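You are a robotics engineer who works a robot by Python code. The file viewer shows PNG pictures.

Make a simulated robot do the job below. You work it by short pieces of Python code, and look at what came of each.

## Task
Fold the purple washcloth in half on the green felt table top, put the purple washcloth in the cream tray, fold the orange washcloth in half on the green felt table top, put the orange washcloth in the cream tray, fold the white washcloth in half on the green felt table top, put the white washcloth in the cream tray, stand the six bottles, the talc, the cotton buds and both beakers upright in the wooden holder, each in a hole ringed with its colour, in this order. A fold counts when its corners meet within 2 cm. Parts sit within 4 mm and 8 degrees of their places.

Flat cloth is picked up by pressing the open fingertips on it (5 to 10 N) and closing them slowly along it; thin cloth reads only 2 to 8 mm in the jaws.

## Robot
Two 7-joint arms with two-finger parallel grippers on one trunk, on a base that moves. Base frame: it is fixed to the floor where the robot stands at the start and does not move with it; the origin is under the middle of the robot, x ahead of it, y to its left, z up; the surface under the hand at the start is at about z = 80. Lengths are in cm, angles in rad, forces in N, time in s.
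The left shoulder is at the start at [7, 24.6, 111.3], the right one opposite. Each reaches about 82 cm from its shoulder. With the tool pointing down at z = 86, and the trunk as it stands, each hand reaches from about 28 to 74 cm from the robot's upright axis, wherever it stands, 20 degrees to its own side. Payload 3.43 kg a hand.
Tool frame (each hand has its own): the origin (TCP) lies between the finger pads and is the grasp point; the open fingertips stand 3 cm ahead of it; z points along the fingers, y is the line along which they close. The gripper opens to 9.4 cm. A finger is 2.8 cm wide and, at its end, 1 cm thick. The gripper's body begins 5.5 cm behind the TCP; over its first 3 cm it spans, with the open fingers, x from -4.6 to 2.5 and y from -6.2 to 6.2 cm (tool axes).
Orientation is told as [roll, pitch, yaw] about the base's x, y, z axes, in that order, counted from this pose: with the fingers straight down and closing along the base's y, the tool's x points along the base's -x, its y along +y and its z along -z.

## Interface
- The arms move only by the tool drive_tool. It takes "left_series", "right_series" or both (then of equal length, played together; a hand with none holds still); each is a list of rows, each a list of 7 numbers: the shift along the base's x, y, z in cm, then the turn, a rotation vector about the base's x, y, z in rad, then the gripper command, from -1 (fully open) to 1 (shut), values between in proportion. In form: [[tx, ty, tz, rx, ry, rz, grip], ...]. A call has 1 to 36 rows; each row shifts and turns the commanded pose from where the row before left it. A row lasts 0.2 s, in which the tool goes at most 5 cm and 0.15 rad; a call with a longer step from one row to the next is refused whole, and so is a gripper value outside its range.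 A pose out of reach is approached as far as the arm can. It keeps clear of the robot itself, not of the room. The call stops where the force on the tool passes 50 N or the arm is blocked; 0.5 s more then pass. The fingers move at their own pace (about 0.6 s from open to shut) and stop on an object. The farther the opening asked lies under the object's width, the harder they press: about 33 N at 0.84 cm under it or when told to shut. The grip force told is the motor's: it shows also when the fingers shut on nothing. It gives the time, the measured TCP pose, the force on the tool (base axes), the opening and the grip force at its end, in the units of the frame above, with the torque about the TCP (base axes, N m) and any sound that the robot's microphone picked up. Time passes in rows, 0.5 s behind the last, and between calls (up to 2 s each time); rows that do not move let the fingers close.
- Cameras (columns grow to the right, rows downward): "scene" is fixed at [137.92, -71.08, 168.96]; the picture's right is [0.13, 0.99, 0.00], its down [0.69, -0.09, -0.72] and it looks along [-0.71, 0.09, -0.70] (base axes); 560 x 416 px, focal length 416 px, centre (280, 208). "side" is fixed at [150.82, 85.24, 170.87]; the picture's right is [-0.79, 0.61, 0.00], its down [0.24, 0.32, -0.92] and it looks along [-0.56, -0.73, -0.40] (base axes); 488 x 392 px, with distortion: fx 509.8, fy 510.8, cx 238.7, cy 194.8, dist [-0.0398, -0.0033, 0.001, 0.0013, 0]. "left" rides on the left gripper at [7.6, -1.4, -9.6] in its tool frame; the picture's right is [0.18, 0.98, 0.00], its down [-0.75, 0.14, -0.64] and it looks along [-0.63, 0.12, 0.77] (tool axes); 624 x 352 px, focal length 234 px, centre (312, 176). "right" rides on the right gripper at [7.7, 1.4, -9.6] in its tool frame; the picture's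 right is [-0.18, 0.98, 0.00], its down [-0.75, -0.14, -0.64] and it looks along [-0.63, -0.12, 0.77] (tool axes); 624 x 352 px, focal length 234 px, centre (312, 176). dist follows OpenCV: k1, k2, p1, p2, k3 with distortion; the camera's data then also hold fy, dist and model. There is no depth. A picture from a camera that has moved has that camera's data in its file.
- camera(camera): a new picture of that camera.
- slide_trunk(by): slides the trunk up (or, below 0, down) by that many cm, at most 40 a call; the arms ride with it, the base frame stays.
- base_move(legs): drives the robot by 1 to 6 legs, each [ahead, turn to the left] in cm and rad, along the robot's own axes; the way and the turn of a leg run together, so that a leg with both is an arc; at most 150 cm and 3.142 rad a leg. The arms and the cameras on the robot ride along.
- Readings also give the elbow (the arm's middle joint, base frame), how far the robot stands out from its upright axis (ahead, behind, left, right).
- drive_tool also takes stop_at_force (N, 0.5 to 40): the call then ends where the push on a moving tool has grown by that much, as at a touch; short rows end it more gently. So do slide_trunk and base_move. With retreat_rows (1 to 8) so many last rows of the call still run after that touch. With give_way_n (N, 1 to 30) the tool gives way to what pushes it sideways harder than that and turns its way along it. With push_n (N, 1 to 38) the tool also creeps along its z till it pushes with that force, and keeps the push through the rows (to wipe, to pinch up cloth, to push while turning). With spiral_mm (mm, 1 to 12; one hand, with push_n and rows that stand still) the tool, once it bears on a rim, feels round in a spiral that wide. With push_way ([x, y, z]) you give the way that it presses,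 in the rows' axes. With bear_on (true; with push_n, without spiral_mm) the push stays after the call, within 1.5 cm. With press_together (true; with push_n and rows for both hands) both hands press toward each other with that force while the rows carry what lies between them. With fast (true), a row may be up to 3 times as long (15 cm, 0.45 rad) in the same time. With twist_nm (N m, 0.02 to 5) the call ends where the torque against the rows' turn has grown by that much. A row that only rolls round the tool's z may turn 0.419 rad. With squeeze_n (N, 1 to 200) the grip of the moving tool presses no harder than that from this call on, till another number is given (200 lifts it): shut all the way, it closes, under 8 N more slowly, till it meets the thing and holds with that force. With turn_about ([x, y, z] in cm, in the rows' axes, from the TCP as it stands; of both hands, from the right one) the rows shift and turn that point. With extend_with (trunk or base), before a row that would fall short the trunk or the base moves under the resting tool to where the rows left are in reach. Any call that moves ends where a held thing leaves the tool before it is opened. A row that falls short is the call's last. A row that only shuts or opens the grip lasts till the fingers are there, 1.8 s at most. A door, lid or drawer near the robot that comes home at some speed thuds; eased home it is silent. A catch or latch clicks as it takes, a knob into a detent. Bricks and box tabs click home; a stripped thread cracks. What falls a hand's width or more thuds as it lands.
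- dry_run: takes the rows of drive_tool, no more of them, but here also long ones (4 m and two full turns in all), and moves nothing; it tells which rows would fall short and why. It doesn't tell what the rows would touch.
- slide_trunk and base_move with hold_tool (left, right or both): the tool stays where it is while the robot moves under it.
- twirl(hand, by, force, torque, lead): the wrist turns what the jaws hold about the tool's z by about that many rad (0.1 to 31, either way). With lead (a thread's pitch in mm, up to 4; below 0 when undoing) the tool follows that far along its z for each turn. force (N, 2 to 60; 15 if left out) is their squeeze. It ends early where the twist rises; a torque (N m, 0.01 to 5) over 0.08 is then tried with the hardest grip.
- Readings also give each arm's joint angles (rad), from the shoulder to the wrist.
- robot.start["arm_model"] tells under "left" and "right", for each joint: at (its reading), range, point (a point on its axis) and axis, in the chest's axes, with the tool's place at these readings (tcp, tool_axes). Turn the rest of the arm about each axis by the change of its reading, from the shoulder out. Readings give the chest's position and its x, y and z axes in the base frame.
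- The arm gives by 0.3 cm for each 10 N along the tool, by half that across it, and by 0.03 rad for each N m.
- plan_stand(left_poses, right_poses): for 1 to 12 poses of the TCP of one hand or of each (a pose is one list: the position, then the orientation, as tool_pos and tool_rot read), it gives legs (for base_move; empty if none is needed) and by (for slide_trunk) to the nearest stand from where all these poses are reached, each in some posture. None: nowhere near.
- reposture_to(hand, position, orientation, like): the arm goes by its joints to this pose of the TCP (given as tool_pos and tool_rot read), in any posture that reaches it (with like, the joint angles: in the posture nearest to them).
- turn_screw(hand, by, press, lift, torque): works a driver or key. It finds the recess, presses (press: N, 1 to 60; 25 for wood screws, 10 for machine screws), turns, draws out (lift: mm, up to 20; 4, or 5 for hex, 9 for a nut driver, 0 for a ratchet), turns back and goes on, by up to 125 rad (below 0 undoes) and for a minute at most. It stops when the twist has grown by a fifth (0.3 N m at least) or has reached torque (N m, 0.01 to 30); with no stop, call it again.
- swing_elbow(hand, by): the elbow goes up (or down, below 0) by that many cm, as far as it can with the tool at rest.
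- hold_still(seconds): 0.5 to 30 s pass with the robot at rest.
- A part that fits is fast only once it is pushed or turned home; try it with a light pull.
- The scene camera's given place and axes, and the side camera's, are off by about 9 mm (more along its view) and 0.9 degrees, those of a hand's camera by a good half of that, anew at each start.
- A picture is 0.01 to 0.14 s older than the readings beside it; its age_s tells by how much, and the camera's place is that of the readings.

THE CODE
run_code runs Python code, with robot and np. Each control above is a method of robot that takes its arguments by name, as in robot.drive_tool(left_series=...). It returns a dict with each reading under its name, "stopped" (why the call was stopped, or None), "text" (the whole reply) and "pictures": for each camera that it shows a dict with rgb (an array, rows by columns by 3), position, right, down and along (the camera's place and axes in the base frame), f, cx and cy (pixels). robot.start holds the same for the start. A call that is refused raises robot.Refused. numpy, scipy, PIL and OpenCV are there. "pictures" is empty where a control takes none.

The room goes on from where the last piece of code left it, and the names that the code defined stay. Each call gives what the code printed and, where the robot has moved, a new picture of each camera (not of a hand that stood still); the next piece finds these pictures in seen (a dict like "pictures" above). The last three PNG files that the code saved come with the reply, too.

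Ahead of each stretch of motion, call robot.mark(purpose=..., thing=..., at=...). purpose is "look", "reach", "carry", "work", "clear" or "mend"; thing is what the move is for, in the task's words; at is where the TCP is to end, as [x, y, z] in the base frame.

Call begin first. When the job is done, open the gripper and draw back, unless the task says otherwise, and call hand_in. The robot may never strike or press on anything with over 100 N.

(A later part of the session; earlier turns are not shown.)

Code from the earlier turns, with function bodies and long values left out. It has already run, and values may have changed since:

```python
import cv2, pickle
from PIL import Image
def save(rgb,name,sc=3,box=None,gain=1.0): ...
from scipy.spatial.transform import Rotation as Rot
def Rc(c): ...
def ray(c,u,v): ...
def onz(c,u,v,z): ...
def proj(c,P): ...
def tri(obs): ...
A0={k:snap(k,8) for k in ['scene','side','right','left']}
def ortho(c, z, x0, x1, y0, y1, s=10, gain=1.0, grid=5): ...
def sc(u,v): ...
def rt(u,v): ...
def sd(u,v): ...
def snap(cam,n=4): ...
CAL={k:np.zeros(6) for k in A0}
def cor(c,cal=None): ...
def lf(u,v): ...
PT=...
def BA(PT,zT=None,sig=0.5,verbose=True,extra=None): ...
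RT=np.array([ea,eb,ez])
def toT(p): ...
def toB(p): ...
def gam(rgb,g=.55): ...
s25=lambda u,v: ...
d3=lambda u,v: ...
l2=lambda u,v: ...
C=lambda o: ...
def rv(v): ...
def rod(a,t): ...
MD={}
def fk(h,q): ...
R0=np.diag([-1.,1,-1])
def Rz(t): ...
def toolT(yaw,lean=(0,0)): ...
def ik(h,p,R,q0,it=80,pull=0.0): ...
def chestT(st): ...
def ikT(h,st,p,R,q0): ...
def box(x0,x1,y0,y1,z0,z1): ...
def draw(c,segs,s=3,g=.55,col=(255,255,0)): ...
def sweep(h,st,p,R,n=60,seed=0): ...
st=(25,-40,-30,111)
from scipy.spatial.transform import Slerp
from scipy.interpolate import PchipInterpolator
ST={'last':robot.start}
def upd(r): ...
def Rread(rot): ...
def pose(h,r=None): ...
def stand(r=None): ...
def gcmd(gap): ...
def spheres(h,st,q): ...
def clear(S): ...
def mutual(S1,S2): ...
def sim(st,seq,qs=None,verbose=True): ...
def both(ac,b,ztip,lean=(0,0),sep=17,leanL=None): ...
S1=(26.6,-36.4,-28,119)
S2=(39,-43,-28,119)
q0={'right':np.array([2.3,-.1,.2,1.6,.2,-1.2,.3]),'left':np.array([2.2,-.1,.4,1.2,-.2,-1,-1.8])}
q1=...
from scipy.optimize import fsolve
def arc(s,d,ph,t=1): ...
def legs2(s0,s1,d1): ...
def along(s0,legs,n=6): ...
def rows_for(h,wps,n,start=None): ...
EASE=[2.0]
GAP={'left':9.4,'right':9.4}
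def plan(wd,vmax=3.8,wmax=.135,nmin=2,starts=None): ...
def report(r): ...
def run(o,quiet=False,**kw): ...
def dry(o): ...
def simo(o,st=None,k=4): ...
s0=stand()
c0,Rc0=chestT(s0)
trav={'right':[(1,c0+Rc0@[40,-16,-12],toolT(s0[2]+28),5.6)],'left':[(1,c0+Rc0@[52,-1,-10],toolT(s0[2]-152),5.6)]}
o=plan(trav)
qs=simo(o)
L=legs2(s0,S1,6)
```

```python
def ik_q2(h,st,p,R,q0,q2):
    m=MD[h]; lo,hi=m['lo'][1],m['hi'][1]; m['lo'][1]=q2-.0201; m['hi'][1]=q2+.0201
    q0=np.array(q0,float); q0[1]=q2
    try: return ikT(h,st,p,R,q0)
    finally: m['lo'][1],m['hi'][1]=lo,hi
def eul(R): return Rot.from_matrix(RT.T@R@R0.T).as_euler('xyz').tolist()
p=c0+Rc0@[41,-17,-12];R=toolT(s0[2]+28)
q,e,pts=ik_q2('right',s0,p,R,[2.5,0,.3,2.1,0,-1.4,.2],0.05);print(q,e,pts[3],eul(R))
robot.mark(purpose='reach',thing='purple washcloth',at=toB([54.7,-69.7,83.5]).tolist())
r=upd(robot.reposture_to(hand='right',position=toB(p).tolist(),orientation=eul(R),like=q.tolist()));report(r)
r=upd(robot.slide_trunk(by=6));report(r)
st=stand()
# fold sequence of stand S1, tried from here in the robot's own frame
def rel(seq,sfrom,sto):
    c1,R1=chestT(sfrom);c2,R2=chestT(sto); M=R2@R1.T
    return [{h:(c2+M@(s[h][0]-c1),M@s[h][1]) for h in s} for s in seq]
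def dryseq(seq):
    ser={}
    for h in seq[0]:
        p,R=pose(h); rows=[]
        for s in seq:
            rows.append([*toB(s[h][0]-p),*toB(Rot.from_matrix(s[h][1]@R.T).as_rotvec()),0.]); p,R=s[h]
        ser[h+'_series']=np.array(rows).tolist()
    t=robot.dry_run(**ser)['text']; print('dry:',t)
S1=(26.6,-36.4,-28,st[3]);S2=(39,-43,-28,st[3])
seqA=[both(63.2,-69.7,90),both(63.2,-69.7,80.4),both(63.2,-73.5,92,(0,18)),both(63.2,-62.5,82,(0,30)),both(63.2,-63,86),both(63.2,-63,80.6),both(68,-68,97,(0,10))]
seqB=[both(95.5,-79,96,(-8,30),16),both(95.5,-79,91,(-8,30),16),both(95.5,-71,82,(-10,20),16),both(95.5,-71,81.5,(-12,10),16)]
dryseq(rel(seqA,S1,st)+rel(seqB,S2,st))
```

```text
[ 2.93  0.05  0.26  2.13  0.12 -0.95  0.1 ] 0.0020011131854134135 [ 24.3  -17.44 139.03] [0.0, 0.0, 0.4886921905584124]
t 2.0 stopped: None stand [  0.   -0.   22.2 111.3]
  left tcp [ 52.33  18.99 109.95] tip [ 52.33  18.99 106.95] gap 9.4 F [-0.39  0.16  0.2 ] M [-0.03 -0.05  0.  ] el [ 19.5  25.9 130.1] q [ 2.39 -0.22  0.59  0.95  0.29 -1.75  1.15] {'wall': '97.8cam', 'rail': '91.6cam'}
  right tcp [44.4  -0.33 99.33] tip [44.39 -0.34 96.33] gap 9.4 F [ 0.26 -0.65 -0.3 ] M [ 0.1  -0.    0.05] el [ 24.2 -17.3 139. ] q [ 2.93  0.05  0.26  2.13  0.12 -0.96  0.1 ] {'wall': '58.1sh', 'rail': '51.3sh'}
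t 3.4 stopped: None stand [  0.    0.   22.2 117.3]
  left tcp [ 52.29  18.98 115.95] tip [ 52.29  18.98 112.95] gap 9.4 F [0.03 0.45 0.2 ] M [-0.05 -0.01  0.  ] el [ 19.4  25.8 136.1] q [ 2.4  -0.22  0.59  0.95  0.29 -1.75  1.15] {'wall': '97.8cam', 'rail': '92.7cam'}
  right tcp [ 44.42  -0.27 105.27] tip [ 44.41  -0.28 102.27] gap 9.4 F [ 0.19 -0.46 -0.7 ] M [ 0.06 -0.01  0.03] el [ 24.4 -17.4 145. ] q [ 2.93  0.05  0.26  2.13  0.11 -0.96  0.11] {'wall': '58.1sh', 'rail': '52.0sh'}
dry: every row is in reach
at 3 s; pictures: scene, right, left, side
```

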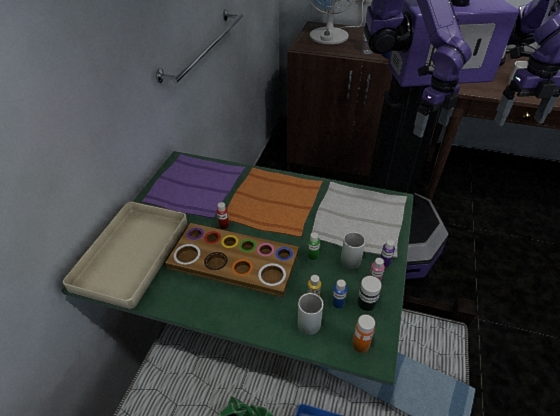

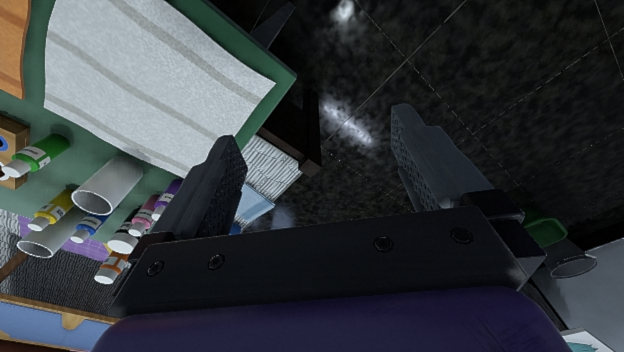

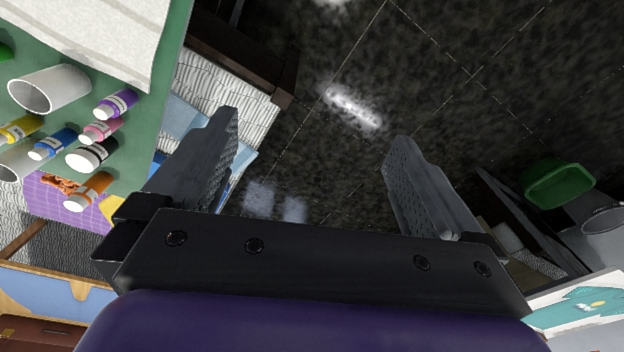

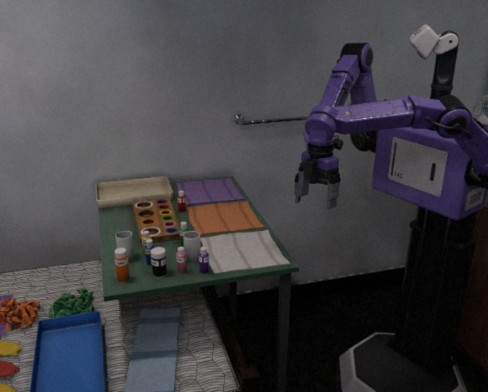

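```python
A1={k:snap(k,4) for k in['right','left']}
def qnow(): return {h:np.array(ST['last'][h+'_joint angles']) for h in MD}
def checkpath(L,n=5):
    qs=qnow(); m=99
    for s in along(stand(),L,n):
        cs=[clear(spheres(h,s,qs[h])) for h in qs]; v=min(v for c in cs for v in c.values()); m=min(m,v[0])
        print(np.round(s,1),'%.1f%s'%v,end=' | ')
    print(); return m
L=legs2(stand(),S1,6);print(L); m=checkpath(L)
if m>5:
    robot.mark(purpose='reach',thing='purple washcloth',at=toB([54.7,-69.7,83.5]).tolist())
    r=upd(robot.base_move(legs=L));report(r);print(r['robot x, y, heading'],r['chest position'])
```

```text
[[6.0, -1.8760191171149503], [42.074400979581284, 1.000326926556538]]
[  1.2   0.2   0.7 117.3] 48.9sh | [  2.4   0.  -20.8 117.3] 42.5body | [  3.4  -0.6 -42.3 117.3] 32.3body | [  4.1  -1.5 -63.8 117.3] 25.9blk | [  4.4  -2.7 -85.3 117.3] 20.9blk | [  5.9 -11.  -73.9 117.3] 15.1wr | [  9.1 -18.8 -62.4 117.3] 11.0wr | [ 13.7 -25.8 -50.9 117.3] 6.1body | [ 19.6 -31.7 -39.5 117.3] 3.9body | [ 26.6 -36.4 -28.  117.3] 7.7body |
at 3 s; pictures: none, as the robot has not moved
```

```python
def minclear(L,n=8):
    qs=qnow(); return min(v for s in along(stand(),L,n) for h in qs for v in clear(spheres(h,s,qs[h])).values())
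for S1c in[(26.6,-36.4,-28),(28,-36,-28),(27,-36,-26)]:
  for d3_,t3 in[(0,0),(8,0),(14,0),(10,.5),(18,.3)]:
    e=arc([S1c[0],S1c[1],np.radians(S1c[2])],-d3_,-t3)
    for d1 in(0,6):
        L=legs2(stand(),(e[0],e[1],np.degrees(e[2])),d1)+([[d3_,t3]] if d3_ else []); print(S1c,np.round(L,2).tolist(),minclear(L))
```

```text
(26.6, -36.4, -28) [[0.0, -1.78], [46.64, 0.9]] (np.float64(4.0), 'body')
(26.6, -36.4, -28) [[6.0, -1.88], [42.07, 1.0]] (np.float64(3.6), 'body')
(26.6, -36.4, -28) [[0.0, -1.96], [39.97, 1.09], [8.0, 0.0]] (np.float64(6.3), 'body')
(26.6, -36.4, -28) [[6.0, -2.07], [35.55, 1.2], [8.0, 0.0]] (np.float64(5.8), 'body')
(26.6, -36.4, -28) [[0.0, -2.15], [35.39, 1.28], [14.0, 0.0]] (np.float64(6.6), 'body')
(26.6, -36.4, -28) [[6.0, -2.27], [31.11, 1.4], [14.0, 0.0]] (np.float64(6.6), 'body')
(26.6, -36.4, -28) [[0.0, -1.39], [35.43, 0.02], [10.0, 0.5]] (np.float64(2.2), 'body')
(26.6, -36.4, -28) [[6.0, -1.58], [31.15, 0.21], [10.0, 0.5]] (np.float64(2.2), 'body')
(26.6, -36.4, -28) [[0.0, -1.86], [29.0, 0.68], [18.0, 0.3]] (np.float64(4.3), 'body')
(26.6, -36.4, -28) [[6.0, -2.05], [24.94, 0.88], [18.0, 0.3]] (np.float64(4.3), 'body')
(28, -36, -28) [[0.0, -1.72], [46.97, 0.84]] (np.float64(4.5), 'body')
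(28, -36, -28) [[6.0, -1.82], [42.36, 0.94]] (np.float64(4.1), 'body')
(28, -36, -28) [[0.0, -1.89], [40.13, 1.01], [8.0, 0.0]] (np.float64(6.8), 'body')
(28, -36, -28) [[6.0, -2.0], [35.65, 1.13], [8.0, 0.0]] (np.float64(6.3), 'body')
(28, -36, -28) [[0.0, -2.06], [35.36, 1.19], [14.0, 0.0]] (np.float64(7.5), 'body')
(28, -36, -28) [[6.0, -2.19], [31.02, 1.31], [14.0, 0.0]] (np.float64(7.5), 'body')
(28, -36, -28) [[0.0, -1.31], [35.88, -0.06], [10.0, 0.5]] (np.float64(2.4), 'body')
(28, -36, -28) [[6.0, -1.51], [31.52, 0.13], [10.0, 0.5]] (np.float64(2.4), 'body')
(28, -36, -28) [[0.0, -1.76], [29.13, 0.58], [18.0, 0.3]] (np.float64(4.7), 'body')
(28, -36, -28) [[6.0, -1.95], [24.97, 0.78], [18.0, 0.3]] (np.float64(4.7), 'body')
(27, -36, -26) [[0.0, -1.79], [46.71, 0.95]] (np.float64(4.8), 'body')
(27, -36, -26) [[6.0, -1.88], [42.11, 1.04]] (np.float64(4.4), 'body')
(27, -36, -26) [[0.0, -1.98], [40.18, 1.14], [8.0, 0.0]] (np.float64(6.9), 'body')
(27, -36, -26) [[6.0, -2.09], [35.72, 1.25], [8.0, 0.0]] (np.float64(6.2), 'body')
(27, -36, -26) [[0.0, -2.18], [35.75, 1.34], [14.0, 0.0]] (np.float64(8.2), 'body')
(27, -36, -26) [[6.0, -2.29], [31.43, 1.45], [14.0, 0.0]] (np.float64(7.3), 'body')
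(27, -36, -26) [[0.0, -1.41], [35.41, 0.07], [10.0, 0.5]] (np.float64(2.5), 'body')
(27, -36, -26) [[6.0, -1.6], [31.12, 0.26], [10.0, 0.5]] (np.float64(2.5), 'body')
(27, -36, -26) [[0.0, -1.89], [29.24, 0.75], [18.0, 0.3]] (np.float64(5.2), 'body')
(27, -36, -26) [[6.0, -2.08], [25.16, 0.94], [18.0, 0.3]] (np.float64(5.2), 'body')
at 3 s; pictures: none, as the robot has not moved
```

```python
S1=(28,-36,-28,117.3)
e=arc([S1[0],S1[1],np.radians(S1[2])],-8,0)
L=legs2(stand(),(e[0],e[1],np.degrees(e[2])),0)+[[8,0]];print(L,minclear(L))
robot.mark(purpose='reach',thing='purple washcloth',at=toB([54.7,-69.7,83.5]).tolist())
r=upd(robot.base_move(legs=L));report(r);print(r['robot x, y, heading'],r['chest position'])
```

```text
[[0.0, -1.889559751241443], [40.12630456879271, 1.0138675606830307], [8, 0]] (np.float64(6.8), 'body')
t 12.5 stopped: None stand [ 27.2 -36.9 -29.4 117.3]
  left tcp [ 74.58 -66.1  116.07] tip [ 74.59 -66.1  113.07] gap 9.4 F [-0.39  0.7   0.  ] M [-0.09 -0.06  0.  ] el [ 59.7 -36.2 136.1] q [ 2.4  -0.22  0.59  0.95  0.29 -1.75  1.15] {'wall': '13.9wr', 'rail': '28.9body'}
  right tcp [ 54.56 -71.92 105.35] tip [ 54.56 -71.92 102.35] gap 9.4 F [-0.5 -0.1 -0.1] M [-0.01 -0.07  0.04] el [ 28.7 -66.9 145. ] q [ 2.93  0.05  0.26  2.13  0.11 -0.95  0.1 ] {'wall': '7.7body', 'rail': '6.8body'}
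[11.39, -44.42, -0.9] [11.27, -44.48, 117.3]
at 12 s; pictures: scene, right, left, side
```

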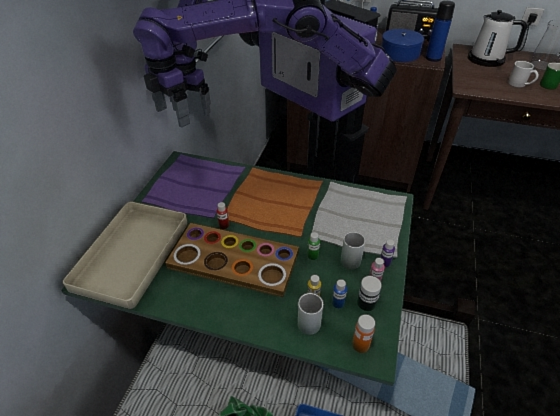

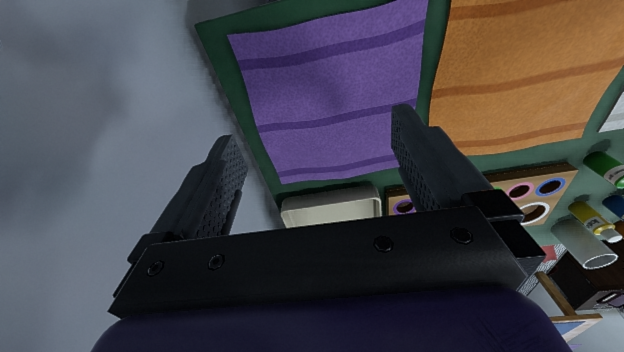

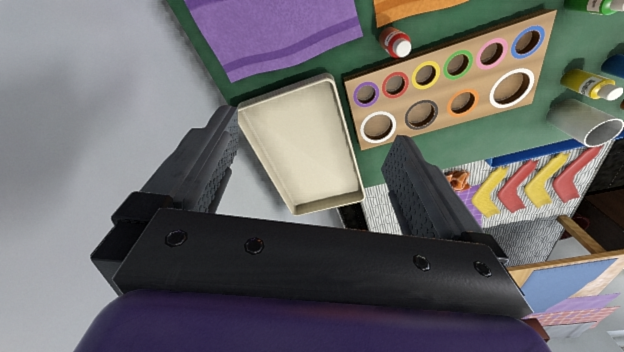

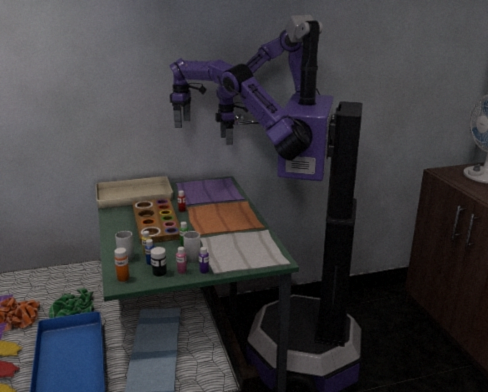

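```python
A2={k:snap(k,6) for k in['right','left']}
def orthoT(c,z,a0,a1,b0,b1,s=20,g=.7,grid=5):
    c=cor(c); bs=np.arange(b0,b1,1/s); as_=np.arange(a0,a1,1/s)
    B,A=np.meshgrid(bs,as_); P=np.stack([A.ravel(),B.ravel(),np.full(A.size,z)],1)@RT
    uv=proj(c,P).astype(np.float32); behind=((P-c['position'])@c['along'])<=0; uv[behind]=-9
    im=gam(cv2.remap(c['rgb'],uv[:,0].reshape(A.shape),uv[:,1].reshape(A.shape),cv2.INTER_CUBIC),g)
    if grid:
        ov=im.copy()
        for x in np.arange(np.ceil(a0/grid)*grid,a1,grid):
            r=int(round((x-a0)*s)); cv2.line(ov,(0,r),(im.shape[1],r),(0,255,255),1)
        for y in np.arange(np.ceil(b0/grid)*grid,b1,grid):
            r=int(round((y-b0)*s)); cv2.line(ov,(r,0),(r,im.shape[0]),(0,255,255),1)
        im=cv2.addWeighted(im,.7,ov,.3,0)
        for x in np.arange(np.ceil(a0/grid)*grid,a1,grid):
            r=int(round((x-a0)*s)); cv2.putText(im,'%g'%x,(2,r-2),0,.45,(255,255,0),1)
        for y in np.arange(np.ceil(b0/grid)*grid,b1,grid):
            r=int(round((y-b0)*s)); cv2.putText(im,'%g'%y,(r+2,12),0,.45,(255,255,0),1)
    return im
def out(im,n): Image.fromarray(im).save(n)
save(gam(A2['right']['rgb'],.7),'a.png',3,(150,0,624,300))
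save(A2['left']['rgb'],'b.png',3,(150,0,624,240))
out(orthoT(A2['right'],80.5,45,82,-90,-25,22),'c.png')
```

```text
at 12 s; pictures: a.png, b.png, c.png
```

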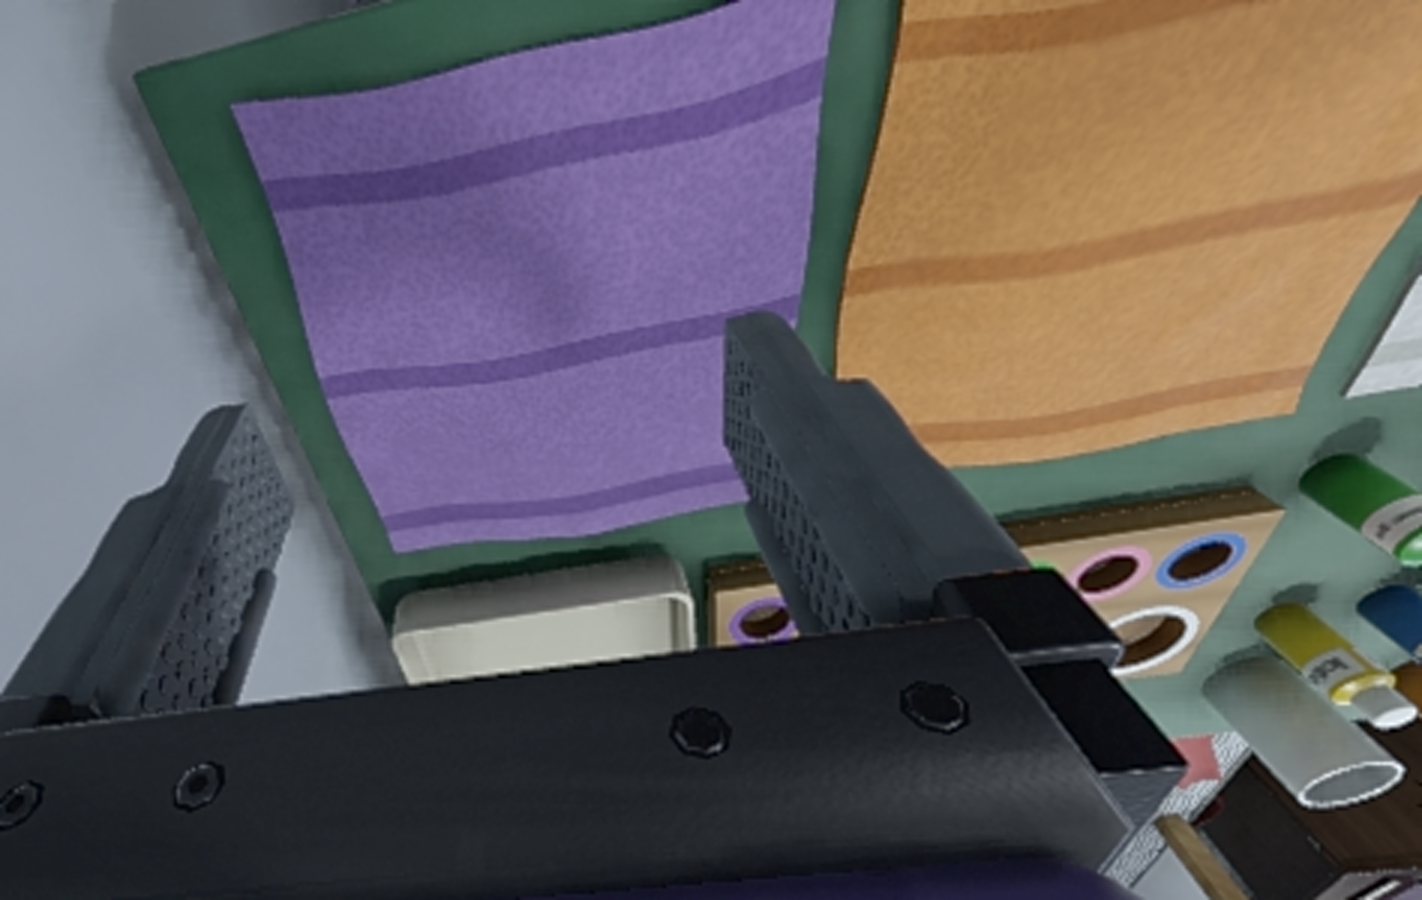

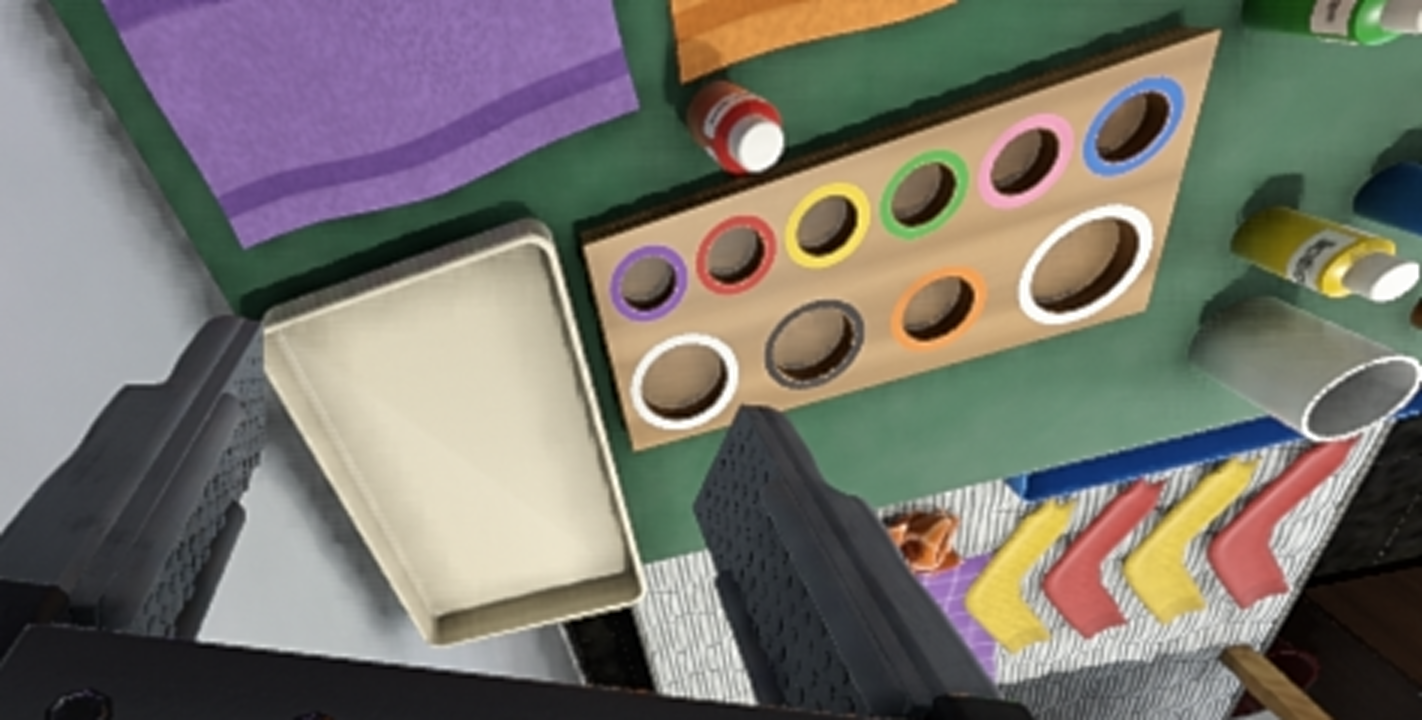

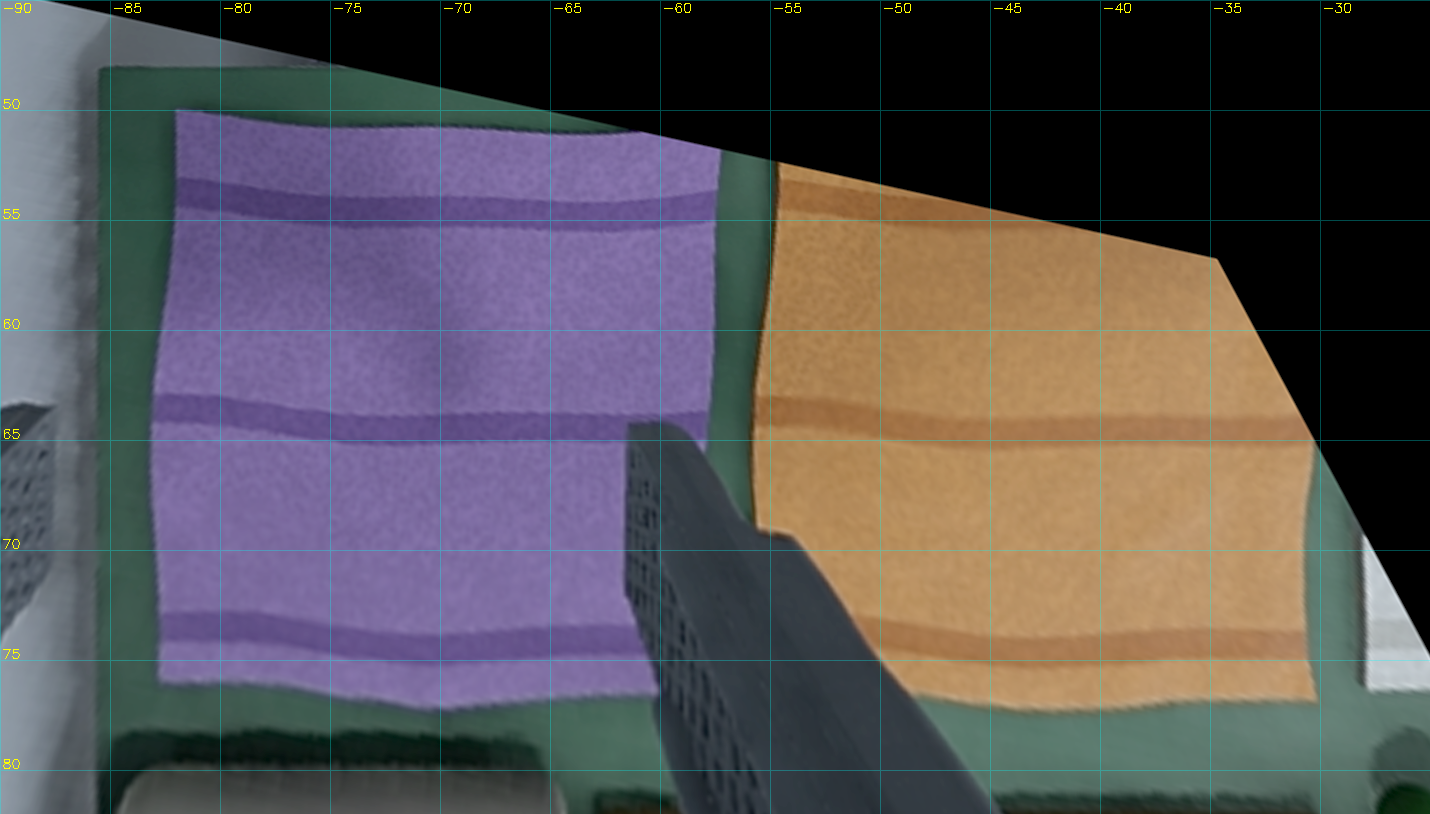

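```python
r2=lambda u,v:(A2['right'],150+(u+.5)/3-.5,(v+.5)/3-.5)
l2=lambda u,v:(A2['left'],150+(u+.5)/3-.5,(v+.5)/3-.5)
add=dict(tabNR=[r2(134,76)],pNR=[r2(231,104)],pFR=[r2(395,552),l2(245,249)],pFL=[l2(639,107)],oFL=[r2(1296,413)],
 hpur=[l2(649,283)],hred=[l2(736,254)],hyel=[l2(828,225)],hgre=[l2(925,194)],hpin=[l2(1027,160),r2(1109,573)],hblu=[l2(1135,126),r2(1202,560)],
 hw1=[l2(685,381)],hbla=[l2(815,343)],hora=[l2(939,309)],hw2=[l2(1086,264)],red=[l2(759,146)],yel=[l2(1392,282),r2(1391,716)],bk2=[l2(1363,398),r2(1352,785)])
for n in add: PT[n][1].extend(add[n])
W,G=BA(PT,(80,1.0),verbose=False)
for k in CAL: print(k,CAL[k][:3],np.degrees(CAL[k][3:]))
print(G)
for n in W: print(n,toT(W[n]),[tuple(np.round(proj(cor(c),W[n])[0]-[u,v],1).tolist()) for c,u,v in PT[n][1]])
out(orthoT(A2['left'],G['H'],78,115,-88,-25,22),'a.png')
```

```text
scene [ 0.28  0.2  -2.15] [-0.37  1.2   0.85]
side [0.   0.03 0.81] [ 0.13 -0.26  0.04]
right [0.04 0.05 0.09] [-0.08  0.11 -0.14]
left [-0.15 -0.08 -0.03] [-0.13  0.09 -0.21]
{'B': np.float64(88.69948699919159), 'H': np.float64(82.59421901946055), 'K': np.float64(89.21954396251506), 'T': np.float64(80.24455382751226)}
tabNL [48.29 -0.49 80.21] [(-0.2, -0.2), (0.3, 0.2), (-0.1, -1.1)]
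wNL [50.47 -2.22 80.55] [(0.0, -0.1), (-0.1, 0.0), (0.2, 0.3)]
wNR [ 50.06 -27.17  80.55] [(0.5, -0.1), (-0.2, -0.1), (-0.4, 0.2)]
oNL [ 50.43 -29.66  80.55] [(0.2, 0.2), (-0.2, 0.1), (0.6, 0.0)]
oNR [ 50.04 -54.74  80.53] [(0.2, -0.2), (-0.3, -0.4)]
pNL [ 50.51 -57.14  80.55] [(-0.0, 0.1), (0.1, -0.1)]
pNR [ 49.92 -82.12  80.54] [(-0.0, -0.3), (0.1, -0.0), (0.0, 0.1)]
pFR [ 76.03 -82.86  80.54] [(-0.4, 0.1), (0.1, -0.0), (0.3, 0.3), (-0.2, -0.4)]
oFL [ 76.44 -30.4   80.61] [(-0.4, 1.0), (0.1, -0.3), (-3.6, 0.3), (0.0, -1.0)]
pFL [ 76.46 -57.89  80.57] [(-0.6, 0.7), (0.0, -0.2), (-2.1, 0.3), (0.0, -0.6)]
wFL [76.59 -2.99 80.57] [(0.4, 0.9), (-0.2, -0.0), (0.4, 0.3), (-0.2, -0.3)]
tabFL [111.83  -0.53  80.21] [(0.5, -0.3), (-0.6, -1.7)]
tabNR [ 48.13 -85.72  80.22] [(-0.4, -0.8), (0.0, -0.7), (0.2, -0.0)]
hpur [ 85.69 -59.45  82.59] [(0.2, -0.1), (-0.1, 0.2), (-0.0, 0.2), (-0.0, -0.0)]
hred [ 85.68 -54.14  82.6 ] [(0.1, -0.0), (-0.0, -0.2), (-0.0, 0.0), (0.0, 0.1)]
hyel [ 85.73 -48.85  82.6 ] [(0.2, 0.0), (0.1, 0.1), (-0.1, 0.1)]
hgre [ 85.76 -43.54  82.6 ] [(0.2, 0.1), (-0.0, -0.0), (-0.1, 0.0)]
hpin [ 85.72 -38.26  82.59] [(0.4, 0.0), (0.1, -0.1), (-0.2, -0.0), (0.0, 0.2)]
hblu [ 85.76 -32.96  82.6 ] [(0.0, 0.2), (0.2, -0.1), (0.2, -0.2), (-0.1, -0.2), (-0.1, 0.3)]
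hw1 [ 93.29 -58.43  82.59] [(0.1, -0.3), (0.3, -0.1), (0.3, 0.1), (-0.2, 0.5)]
hbla [ 93.26 -49.89  82.59] [(0.1, -0.1), (0.2, 0.2), (-0.0, 0.2)]
hora [ 93.38 -42.34  82.6 ] [(0.1, -0.0), (-0.1, 0.0), (-0.1, -0.0)]
hw2 [ 93.33 -34.05  82.59] [(0.3, -0.4), (0.2, 0.1), (0.4, 0.2), (-0.2, 0.4)]
red [ 78.3  -53.84  88.69] [(-0.2, 0.1), (-0.4, -0.0), (0.2, 0.2), (0.4, 0.0)]
gre [ 82.29 -25.59  88.7 ] [(-0.0, -0.1), (-0.0, 0.0), (0.0, 0.2)]
pur [79.21 -6.15 88.71] [(-0.3, -0.4), (-0.2, -0.0), (-0.0, 0.2), (0.2, 0.1)]
pin [86.26 -8.16 88.71] [(-0.5, -0.2), (-0.1, 0.0), (0.3, -0.0)]
blu [ 95.55 -16.01  88.7 ] [(0.2, 0.3), (0.2, 0.2), (-0.2, 0.0)]
yel [ 95.96 -22.6   88.69] [(-0.9, 0.4), (0.2, 0.0), (0.1, -0.2), (0.2, 0.2)]
bla [93.51 -9.19 88.53] [(-0.0, -0.2), (-0.1, 0.4), (-0.0, 0.1)]
ora [105.39  -8.96  90.64] [(-0.3, -0.1), (-0.0, -0.2), (0.2, 0.1)]
bk1 [ 81.32 -15.3   89.21] [(0.2, -0.1), (-0.2, 0.2), (0.1, 0.1)]
bk2 [103.41 -21.64  89.23] [(0.1, 0.1), (0.3, -0.2), (0.2, 0.2), (-0.3, -0.2)]
at 12 s; pictures: a.png
```

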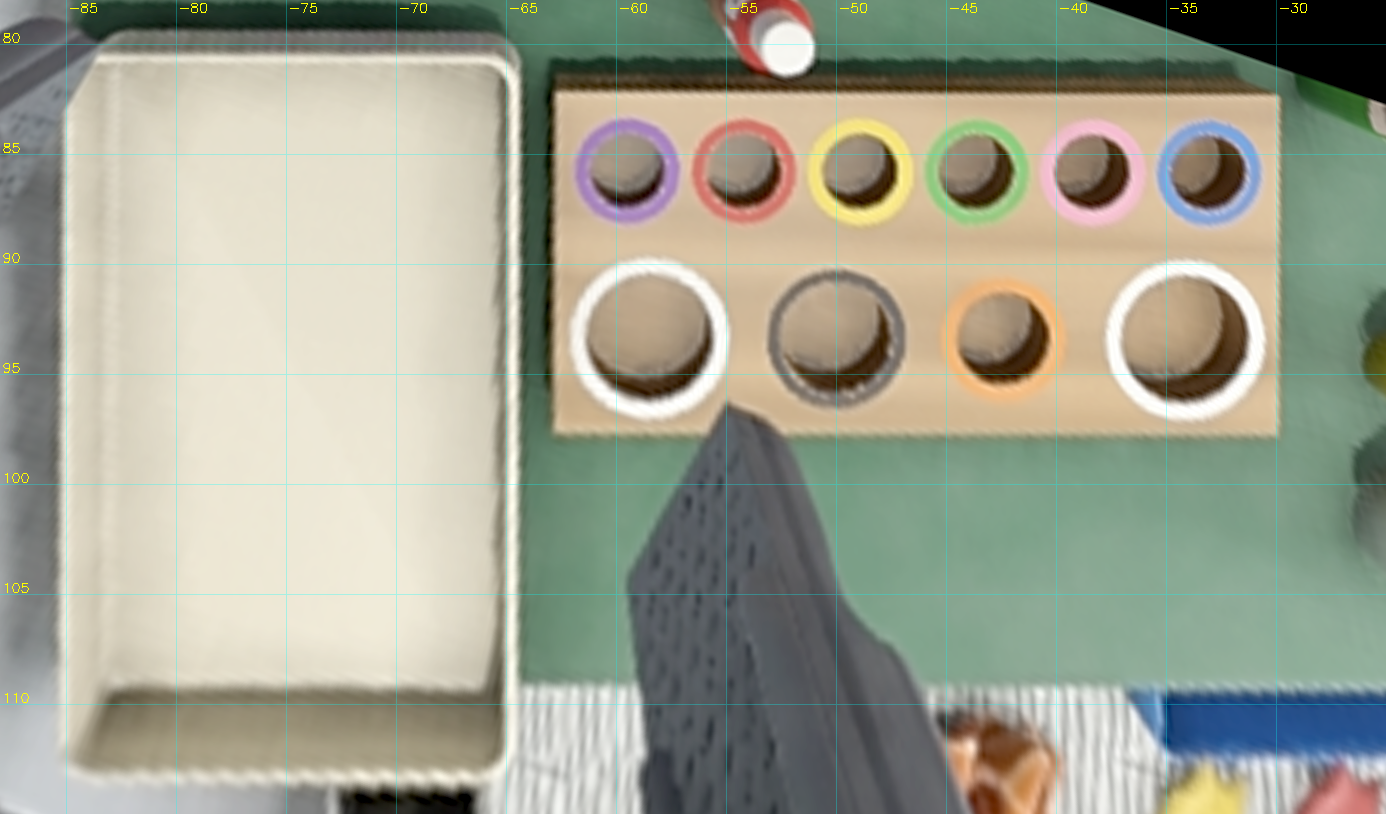

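```python
def tipP(a,b,z,yaw,lean=(0,0)):
    R=toolT(yaw,lean); return np.array([a,b,z],float)-3*R[:,2],R
YR,YL=0,-180
wd={'right':[(.8,*tipP(55.1,-69.8,86,YR),5.6),(1,*tipP(55.1,-69.8,81.5,YR),5.6)],
    'left':[(.85,*tipP(72.1,-70.25,86,YL),5.6),(1,*tipP(72.1,-70.25,81.5,YL),5.6)]}
o=plan(wd); t=dry(o); simo(o)
if 'every row' in t:
    robot.mark(purpose='reach',thing='purple washcloth',at=toB([55.1,-69.8,83.5]).tolist())
    r=run(o)
```

```text
dry: 25 rows; every row is in reach
0 r e0.0 q2 0.05 q4 2.14 q7 0.10 el[ 29 -67 145] w8body r7body | l e0.0 q2 -0.22 q4 0.95 q7 1.15 el[ 60 -36 136] w14wr r29body 7.2 cam wr
0 r e0.0 q2 0.03 q4 2.15 q7 0.09 el[ 30 -67 144] w8body r6body | l e0.0 q2 -0.21 q4 1.00 q7 0.77 el[ 61 -37 135] w13wr r26body 8.4 cam wr
0 r e0.0 q2 -0.01 q4 2.16 q7 0.07 el[ 33 -67 143] w9body r6body | l e0.0 q2 -0.20 q4 1.03 q7 0.27 el[ 62 -37 132] w12wr r23body 7.0 body wr
0 r e0.0 q2 -0.05 q4 2.16 q7 0.05 el[ 36 -67 142] w9body r7body | l e0.0 q2 -0.19 q4 1.02 q7 -0.22 el[ 64 -38 129] w11wr r22body 7.1 body wr
0 r e0.0 q2 -0.09 q4 2.14 q7 0.02 el[ 38 -68 140] w10body r7wr | l e0.0 q2 -0.19 q4 0.99 q7 -0.71 el[ 65 -39 125] w10wr r22wr 6.2 wr wr
0 r e0.0 q2 -0.13 q4 2.11 q7 0.00 el[ 41 -68 138] w10body r6wr | l e0.0 q2 -0.19 q4 0.93 q7 -1.23 el[ 66 -39 120] w9body r21wr 5.9 wr wr
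0 r e0.0 q2 -0.16 q4 2.06 q7 -0.02 el[ 43 -68 135] w10body r7fa | l e0.0 q2 -0.23 q4 0.84 q7 -1.34 el[ 65 -40 117] w9body r21wr 5.8 wr wr
0 r e0.0 q2 -0.16 q4 2.06 q7 -0.02 el[ 43 -68 135] w10body r7fa | l e0.0 q2 -0.23 q4 0.83 q7 -1.35 el[ 65 -40 117] w9body r21wr 5.8 wr wr
t 17.8 stopped: None stand [ 27.3 -37.  -29.4 117.4]
  left tcp [ 72.25 -70.36  84.43] tip [ 72.26 -70.35  81.43] gap 5.71 F [ 4.27 -3.33  5.3 ] M [0.62 0.54 0.07] el [ 65.2 -40.5 116.9] q [ 1.62 -0.24  0.88  0.83 -0.65 -1.31 -1.34] {'wall': '9.2body', 'rail': '20.9wr'}
  right tcp [ 55.25 -69.86  84.46] tip [ 55.25 -69.85  81.46] gap 5.6 F [0.  0.  0.2] M [-0.03 -0.01  0.04] el [ 43.5 -68.4 134.9] q [ 2.33 -0.16  0.21  2.05 -0.08 -0.32 -0.02] {'wall': '9.7body', 'rail': '7.0fa'}
  > left joints allow a turn about the tool's z of: [1.745, -2.618] / right joints allow a turn about the tool's z of: [1.047, -4.014]
at 18 s; pictures: scene, right, left, side
```

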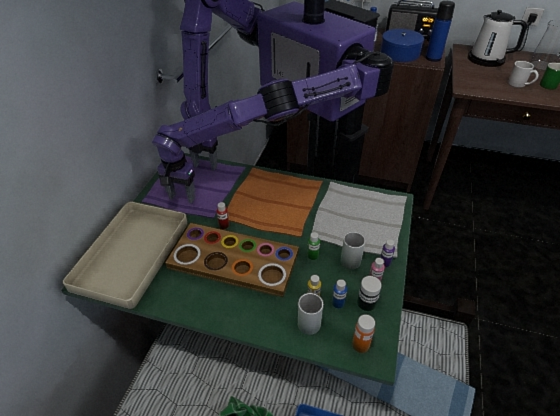

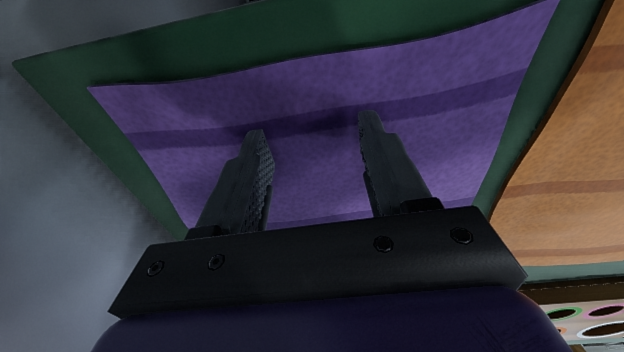

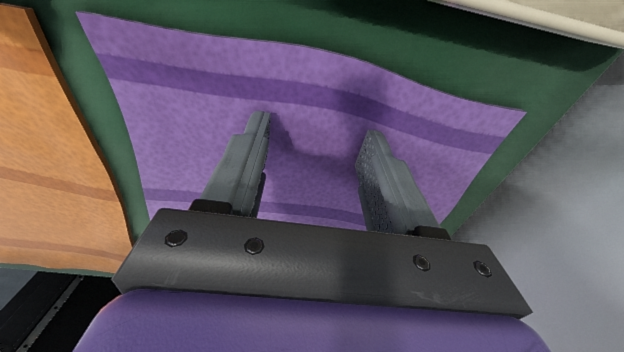

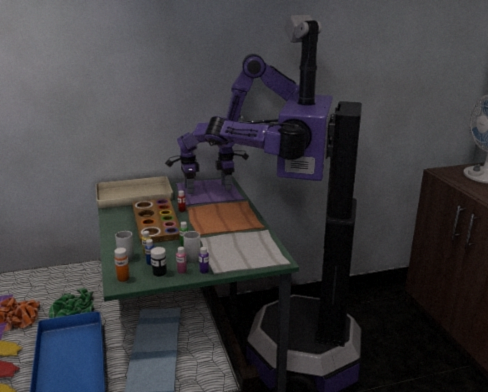

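```python
r=robot.camera(camera='left');print(r['text'])
r=upd(robot.hold_still(seconds=0.5));report(r)
B={k:snap(k,3) for k in['scene','side']}
save(gam(B['scene']['rgb']),'a.png',6,(120,60,300,250));save(gam(B['side']['rgb']),'b.png',7,(150,100,290,230))
```

```text
taken
t 18.3 stopped: None stand [ 27.3 -37.  -29.4 117.3]
  left tcp [ 72.23 -70.35  84.43] tip [ 72.24 -70.34  81.43] gap 5.71 F [ 4.05 -3.32  5.4 ] M [0.63 0.52 0.08] el [ 65.3 -40.4 116.9] q [ 1.62 -0.24  0.87  0.83 -0.65 -1.31 -1.34] {'wall': '9.2body', 'rail': '20.9wr'}
  right tcp [ 55.24 -69.86  84.45] tip [ 55.23 -69.85  81.45] gap 5.6 F [ 0.04 -0.09 -0.1 ] M [-0.01  0.01  0.04] el [ 43.6 -68.4 134.9] q [ 2.33 -0.16  0.21  2.05 -0.08 -0.32 -0.02] {'wall': '9.7body', 'rail': '6.9fa'}
at 18 s; pictures: scene, side, a.png, b.png
```

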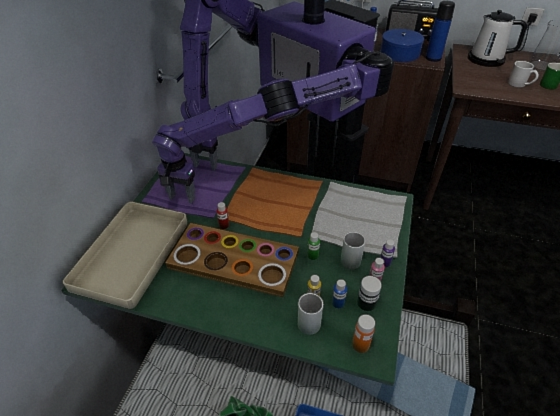

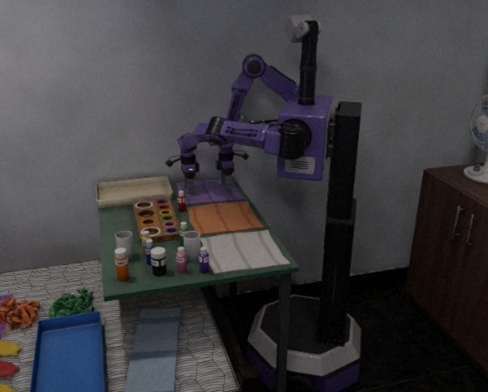

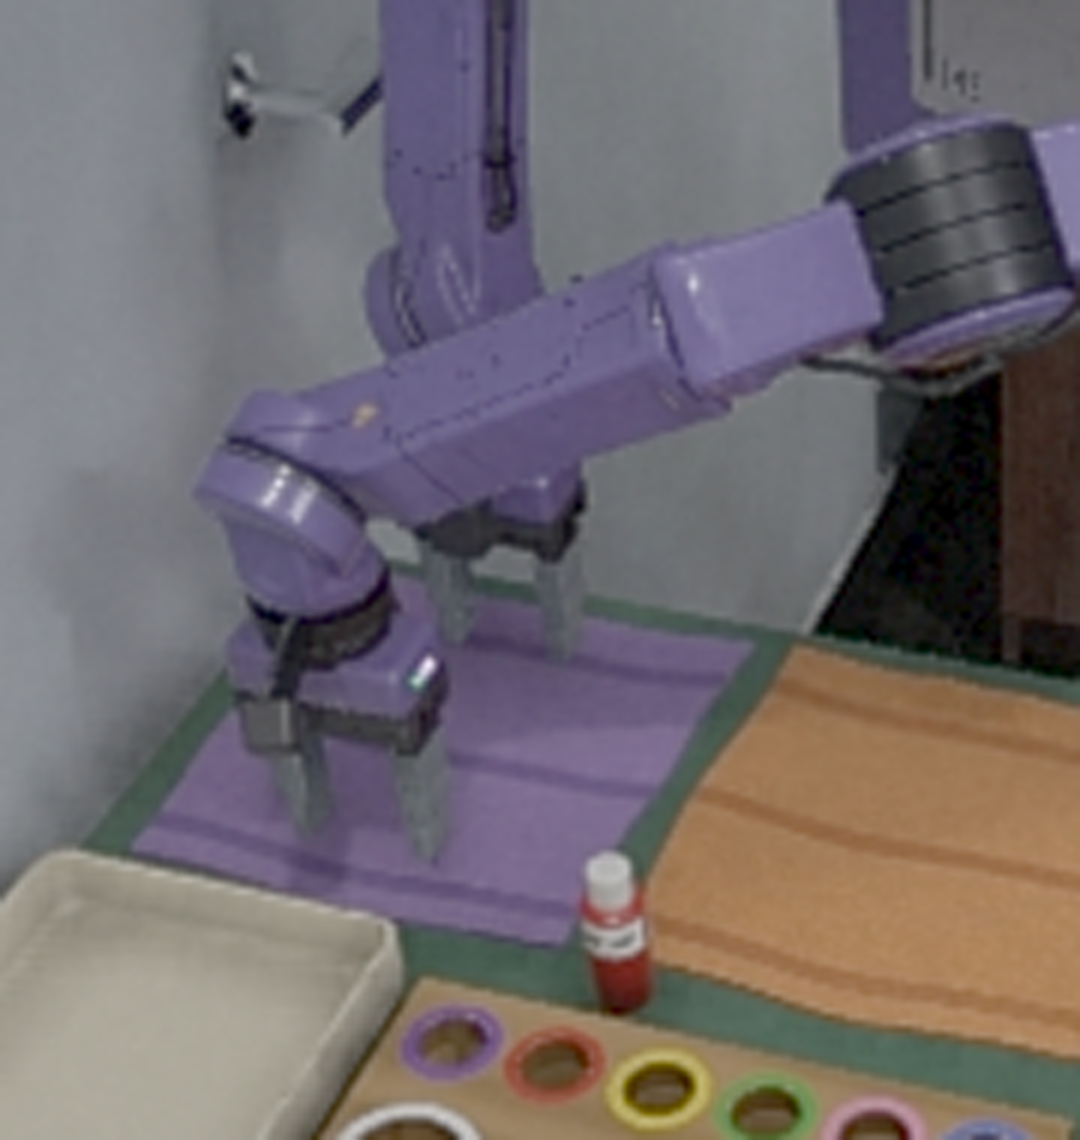

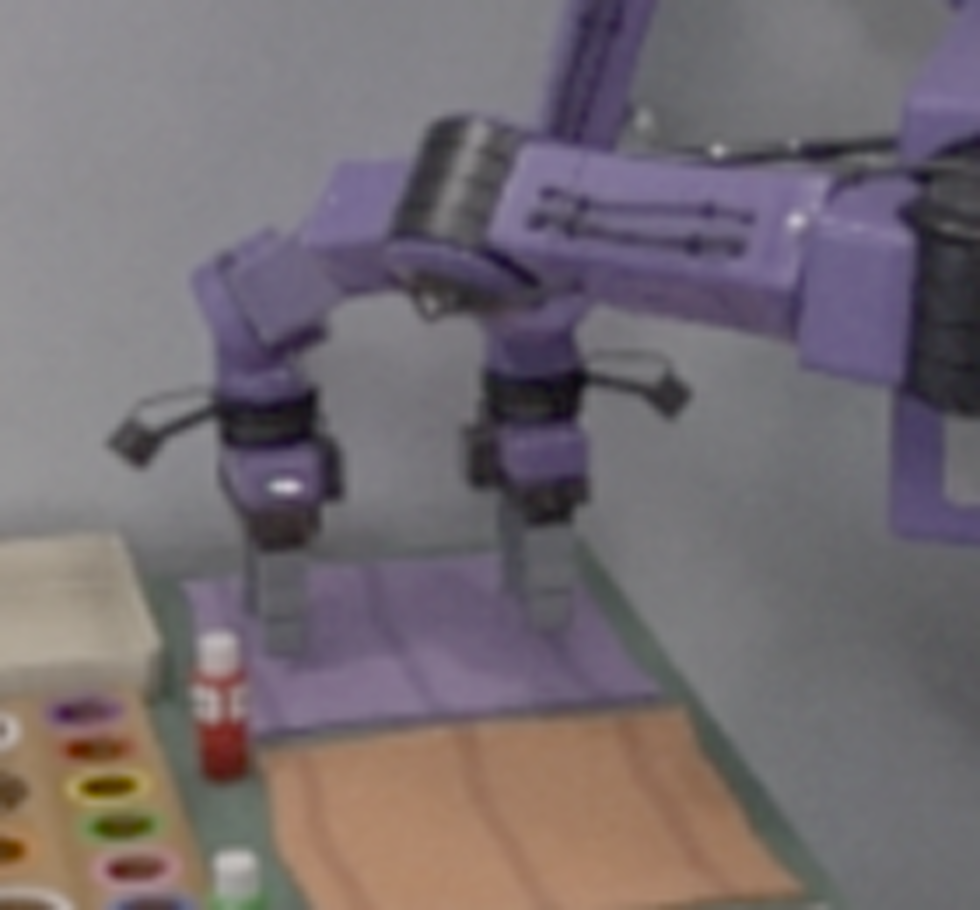

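```python
def wrench(h,r=None):
    r=r or ST['last']; return np.r_[toT(r[h+'_contact_force']),toT(r[h+'_moment'])]
Z0={h:wrench(h) for h in MD}
def dF(): 
    for h in MD: print(' d',h,wrench(h)-Z0[h])
robot.mark(purpose='work',thing='purple washcloth',at=toB([55.1,-69.8,83.4]).tolist())
rows=[[0,0,0,0,0,0,gcmd(5.6)]]*5
r=upd(robot.drive_tool(left_series=rows,right_series=rows,push_n=8,bear_on=True));report(r);dF()
```

```text
t 19.6 stopped: None stand [ 27.3 -37.  -29.4 117.4]
  left tcp [ 72.28 -70.35  84.22] tip [ 72.29 -70.35  81.22] gap 5.71 F [ 4.63 -3.41  5.  ] M [0.65 0.6  0.07] el [ 65.2 -40.5 116.7] q [ 1.62 -0.24  0.87  0.82 -0.65 -1.31 -1.35] {'wall': '9.2body', 'rail': '21.0wr'}
  right tcp [ 55.21 -69.9   83.39] tip [ 55.21 -69.89  80.39] gap 5.6 F [-0.13  0.05  2.8 ] M [-0.03 -0.    0.06] el [ 44.2 -68.5 134.1] q [ 2.3  -0.17  0.2   2.04 -0.08 -0.29 -0.03] {'wall': '9.6body', 'rail': '6.7fa'}
  > left joints allow a turn about the tool's z of: [1.745, -2.618] / right joints allow a turn about the tool's z of: [1.222, -4.014]
 d left [ 0.58 -0.09 -0.4   0.02  0.08 -0.01]
 d right [-0.17  0.15  2.9  -0.02 -0.01  0.02]
at 20 s; pictures: scene, right, side
```

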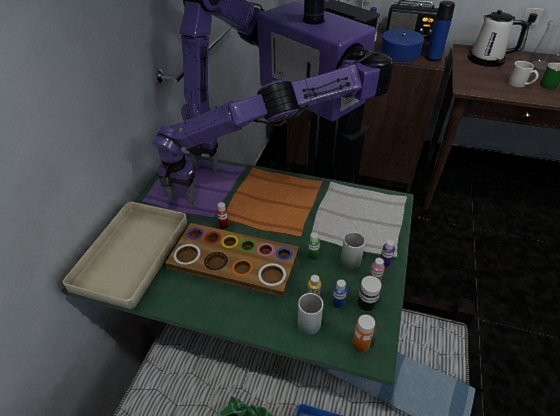

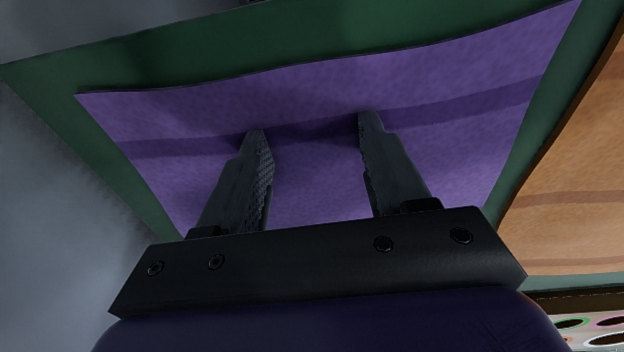

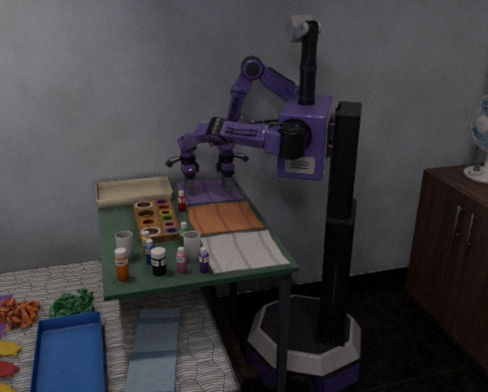

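```python
g=gcmd(5.6)
rl=[[0,0,-d,0,0,0,g] for d in(.4,.35,.2,.1,0,0)]; rr=[[0,0,-d,0,0,0,g] for d in(.05,.05,.05,.03,0,0)]
r=upd(robot.drive_tool(left_series=rl,right_series=rr));report(r);dF()
```

```text
t 20.8 stopped: None stand [ 27.2 -36.9 -29.4 117.4]
  left tcp [ 72.24 -70.28  83.37] tip [ 72.26 -70.28  80.37] gap 5.57 F [ 4.57 -3.54 11.7 ] M [0.64 0.6  0.13] el [ 65.  -40.6 116.1] q [ 1.59 -0.25  0.86  0.8  -0.66 -1.3  -1.36] {'wall': '9.4body', 'rail': '21.2wr'}
  right tcp [ 55.2  -69.9   83.32] tip [ 55.2  -69.89  80.32] gap 5.6 F [ 0.56 -0.31  7.8 ] M [-0.02 -0.03  0.06] el [ 44.3 -68.4 134. ] q [ 2.29 -0.17  0.2   2.04 -0.09 -0.29 -0.03] {'wall': '9.7body', 'rail': '6.8fa'}
  > left joints allow a turn about the tool's z of: [1.745, -4.538] / right joints allow a turn about the tool's z of: [1.222, -4.014]
 d left [ 0.52 -0.22  6.3   0.01  0.08  0.05]
 d right [ 0.52 -0.22  7.9  -0.01 -0.04  0.02]
at 21 s; pictures: scene, left, side
```

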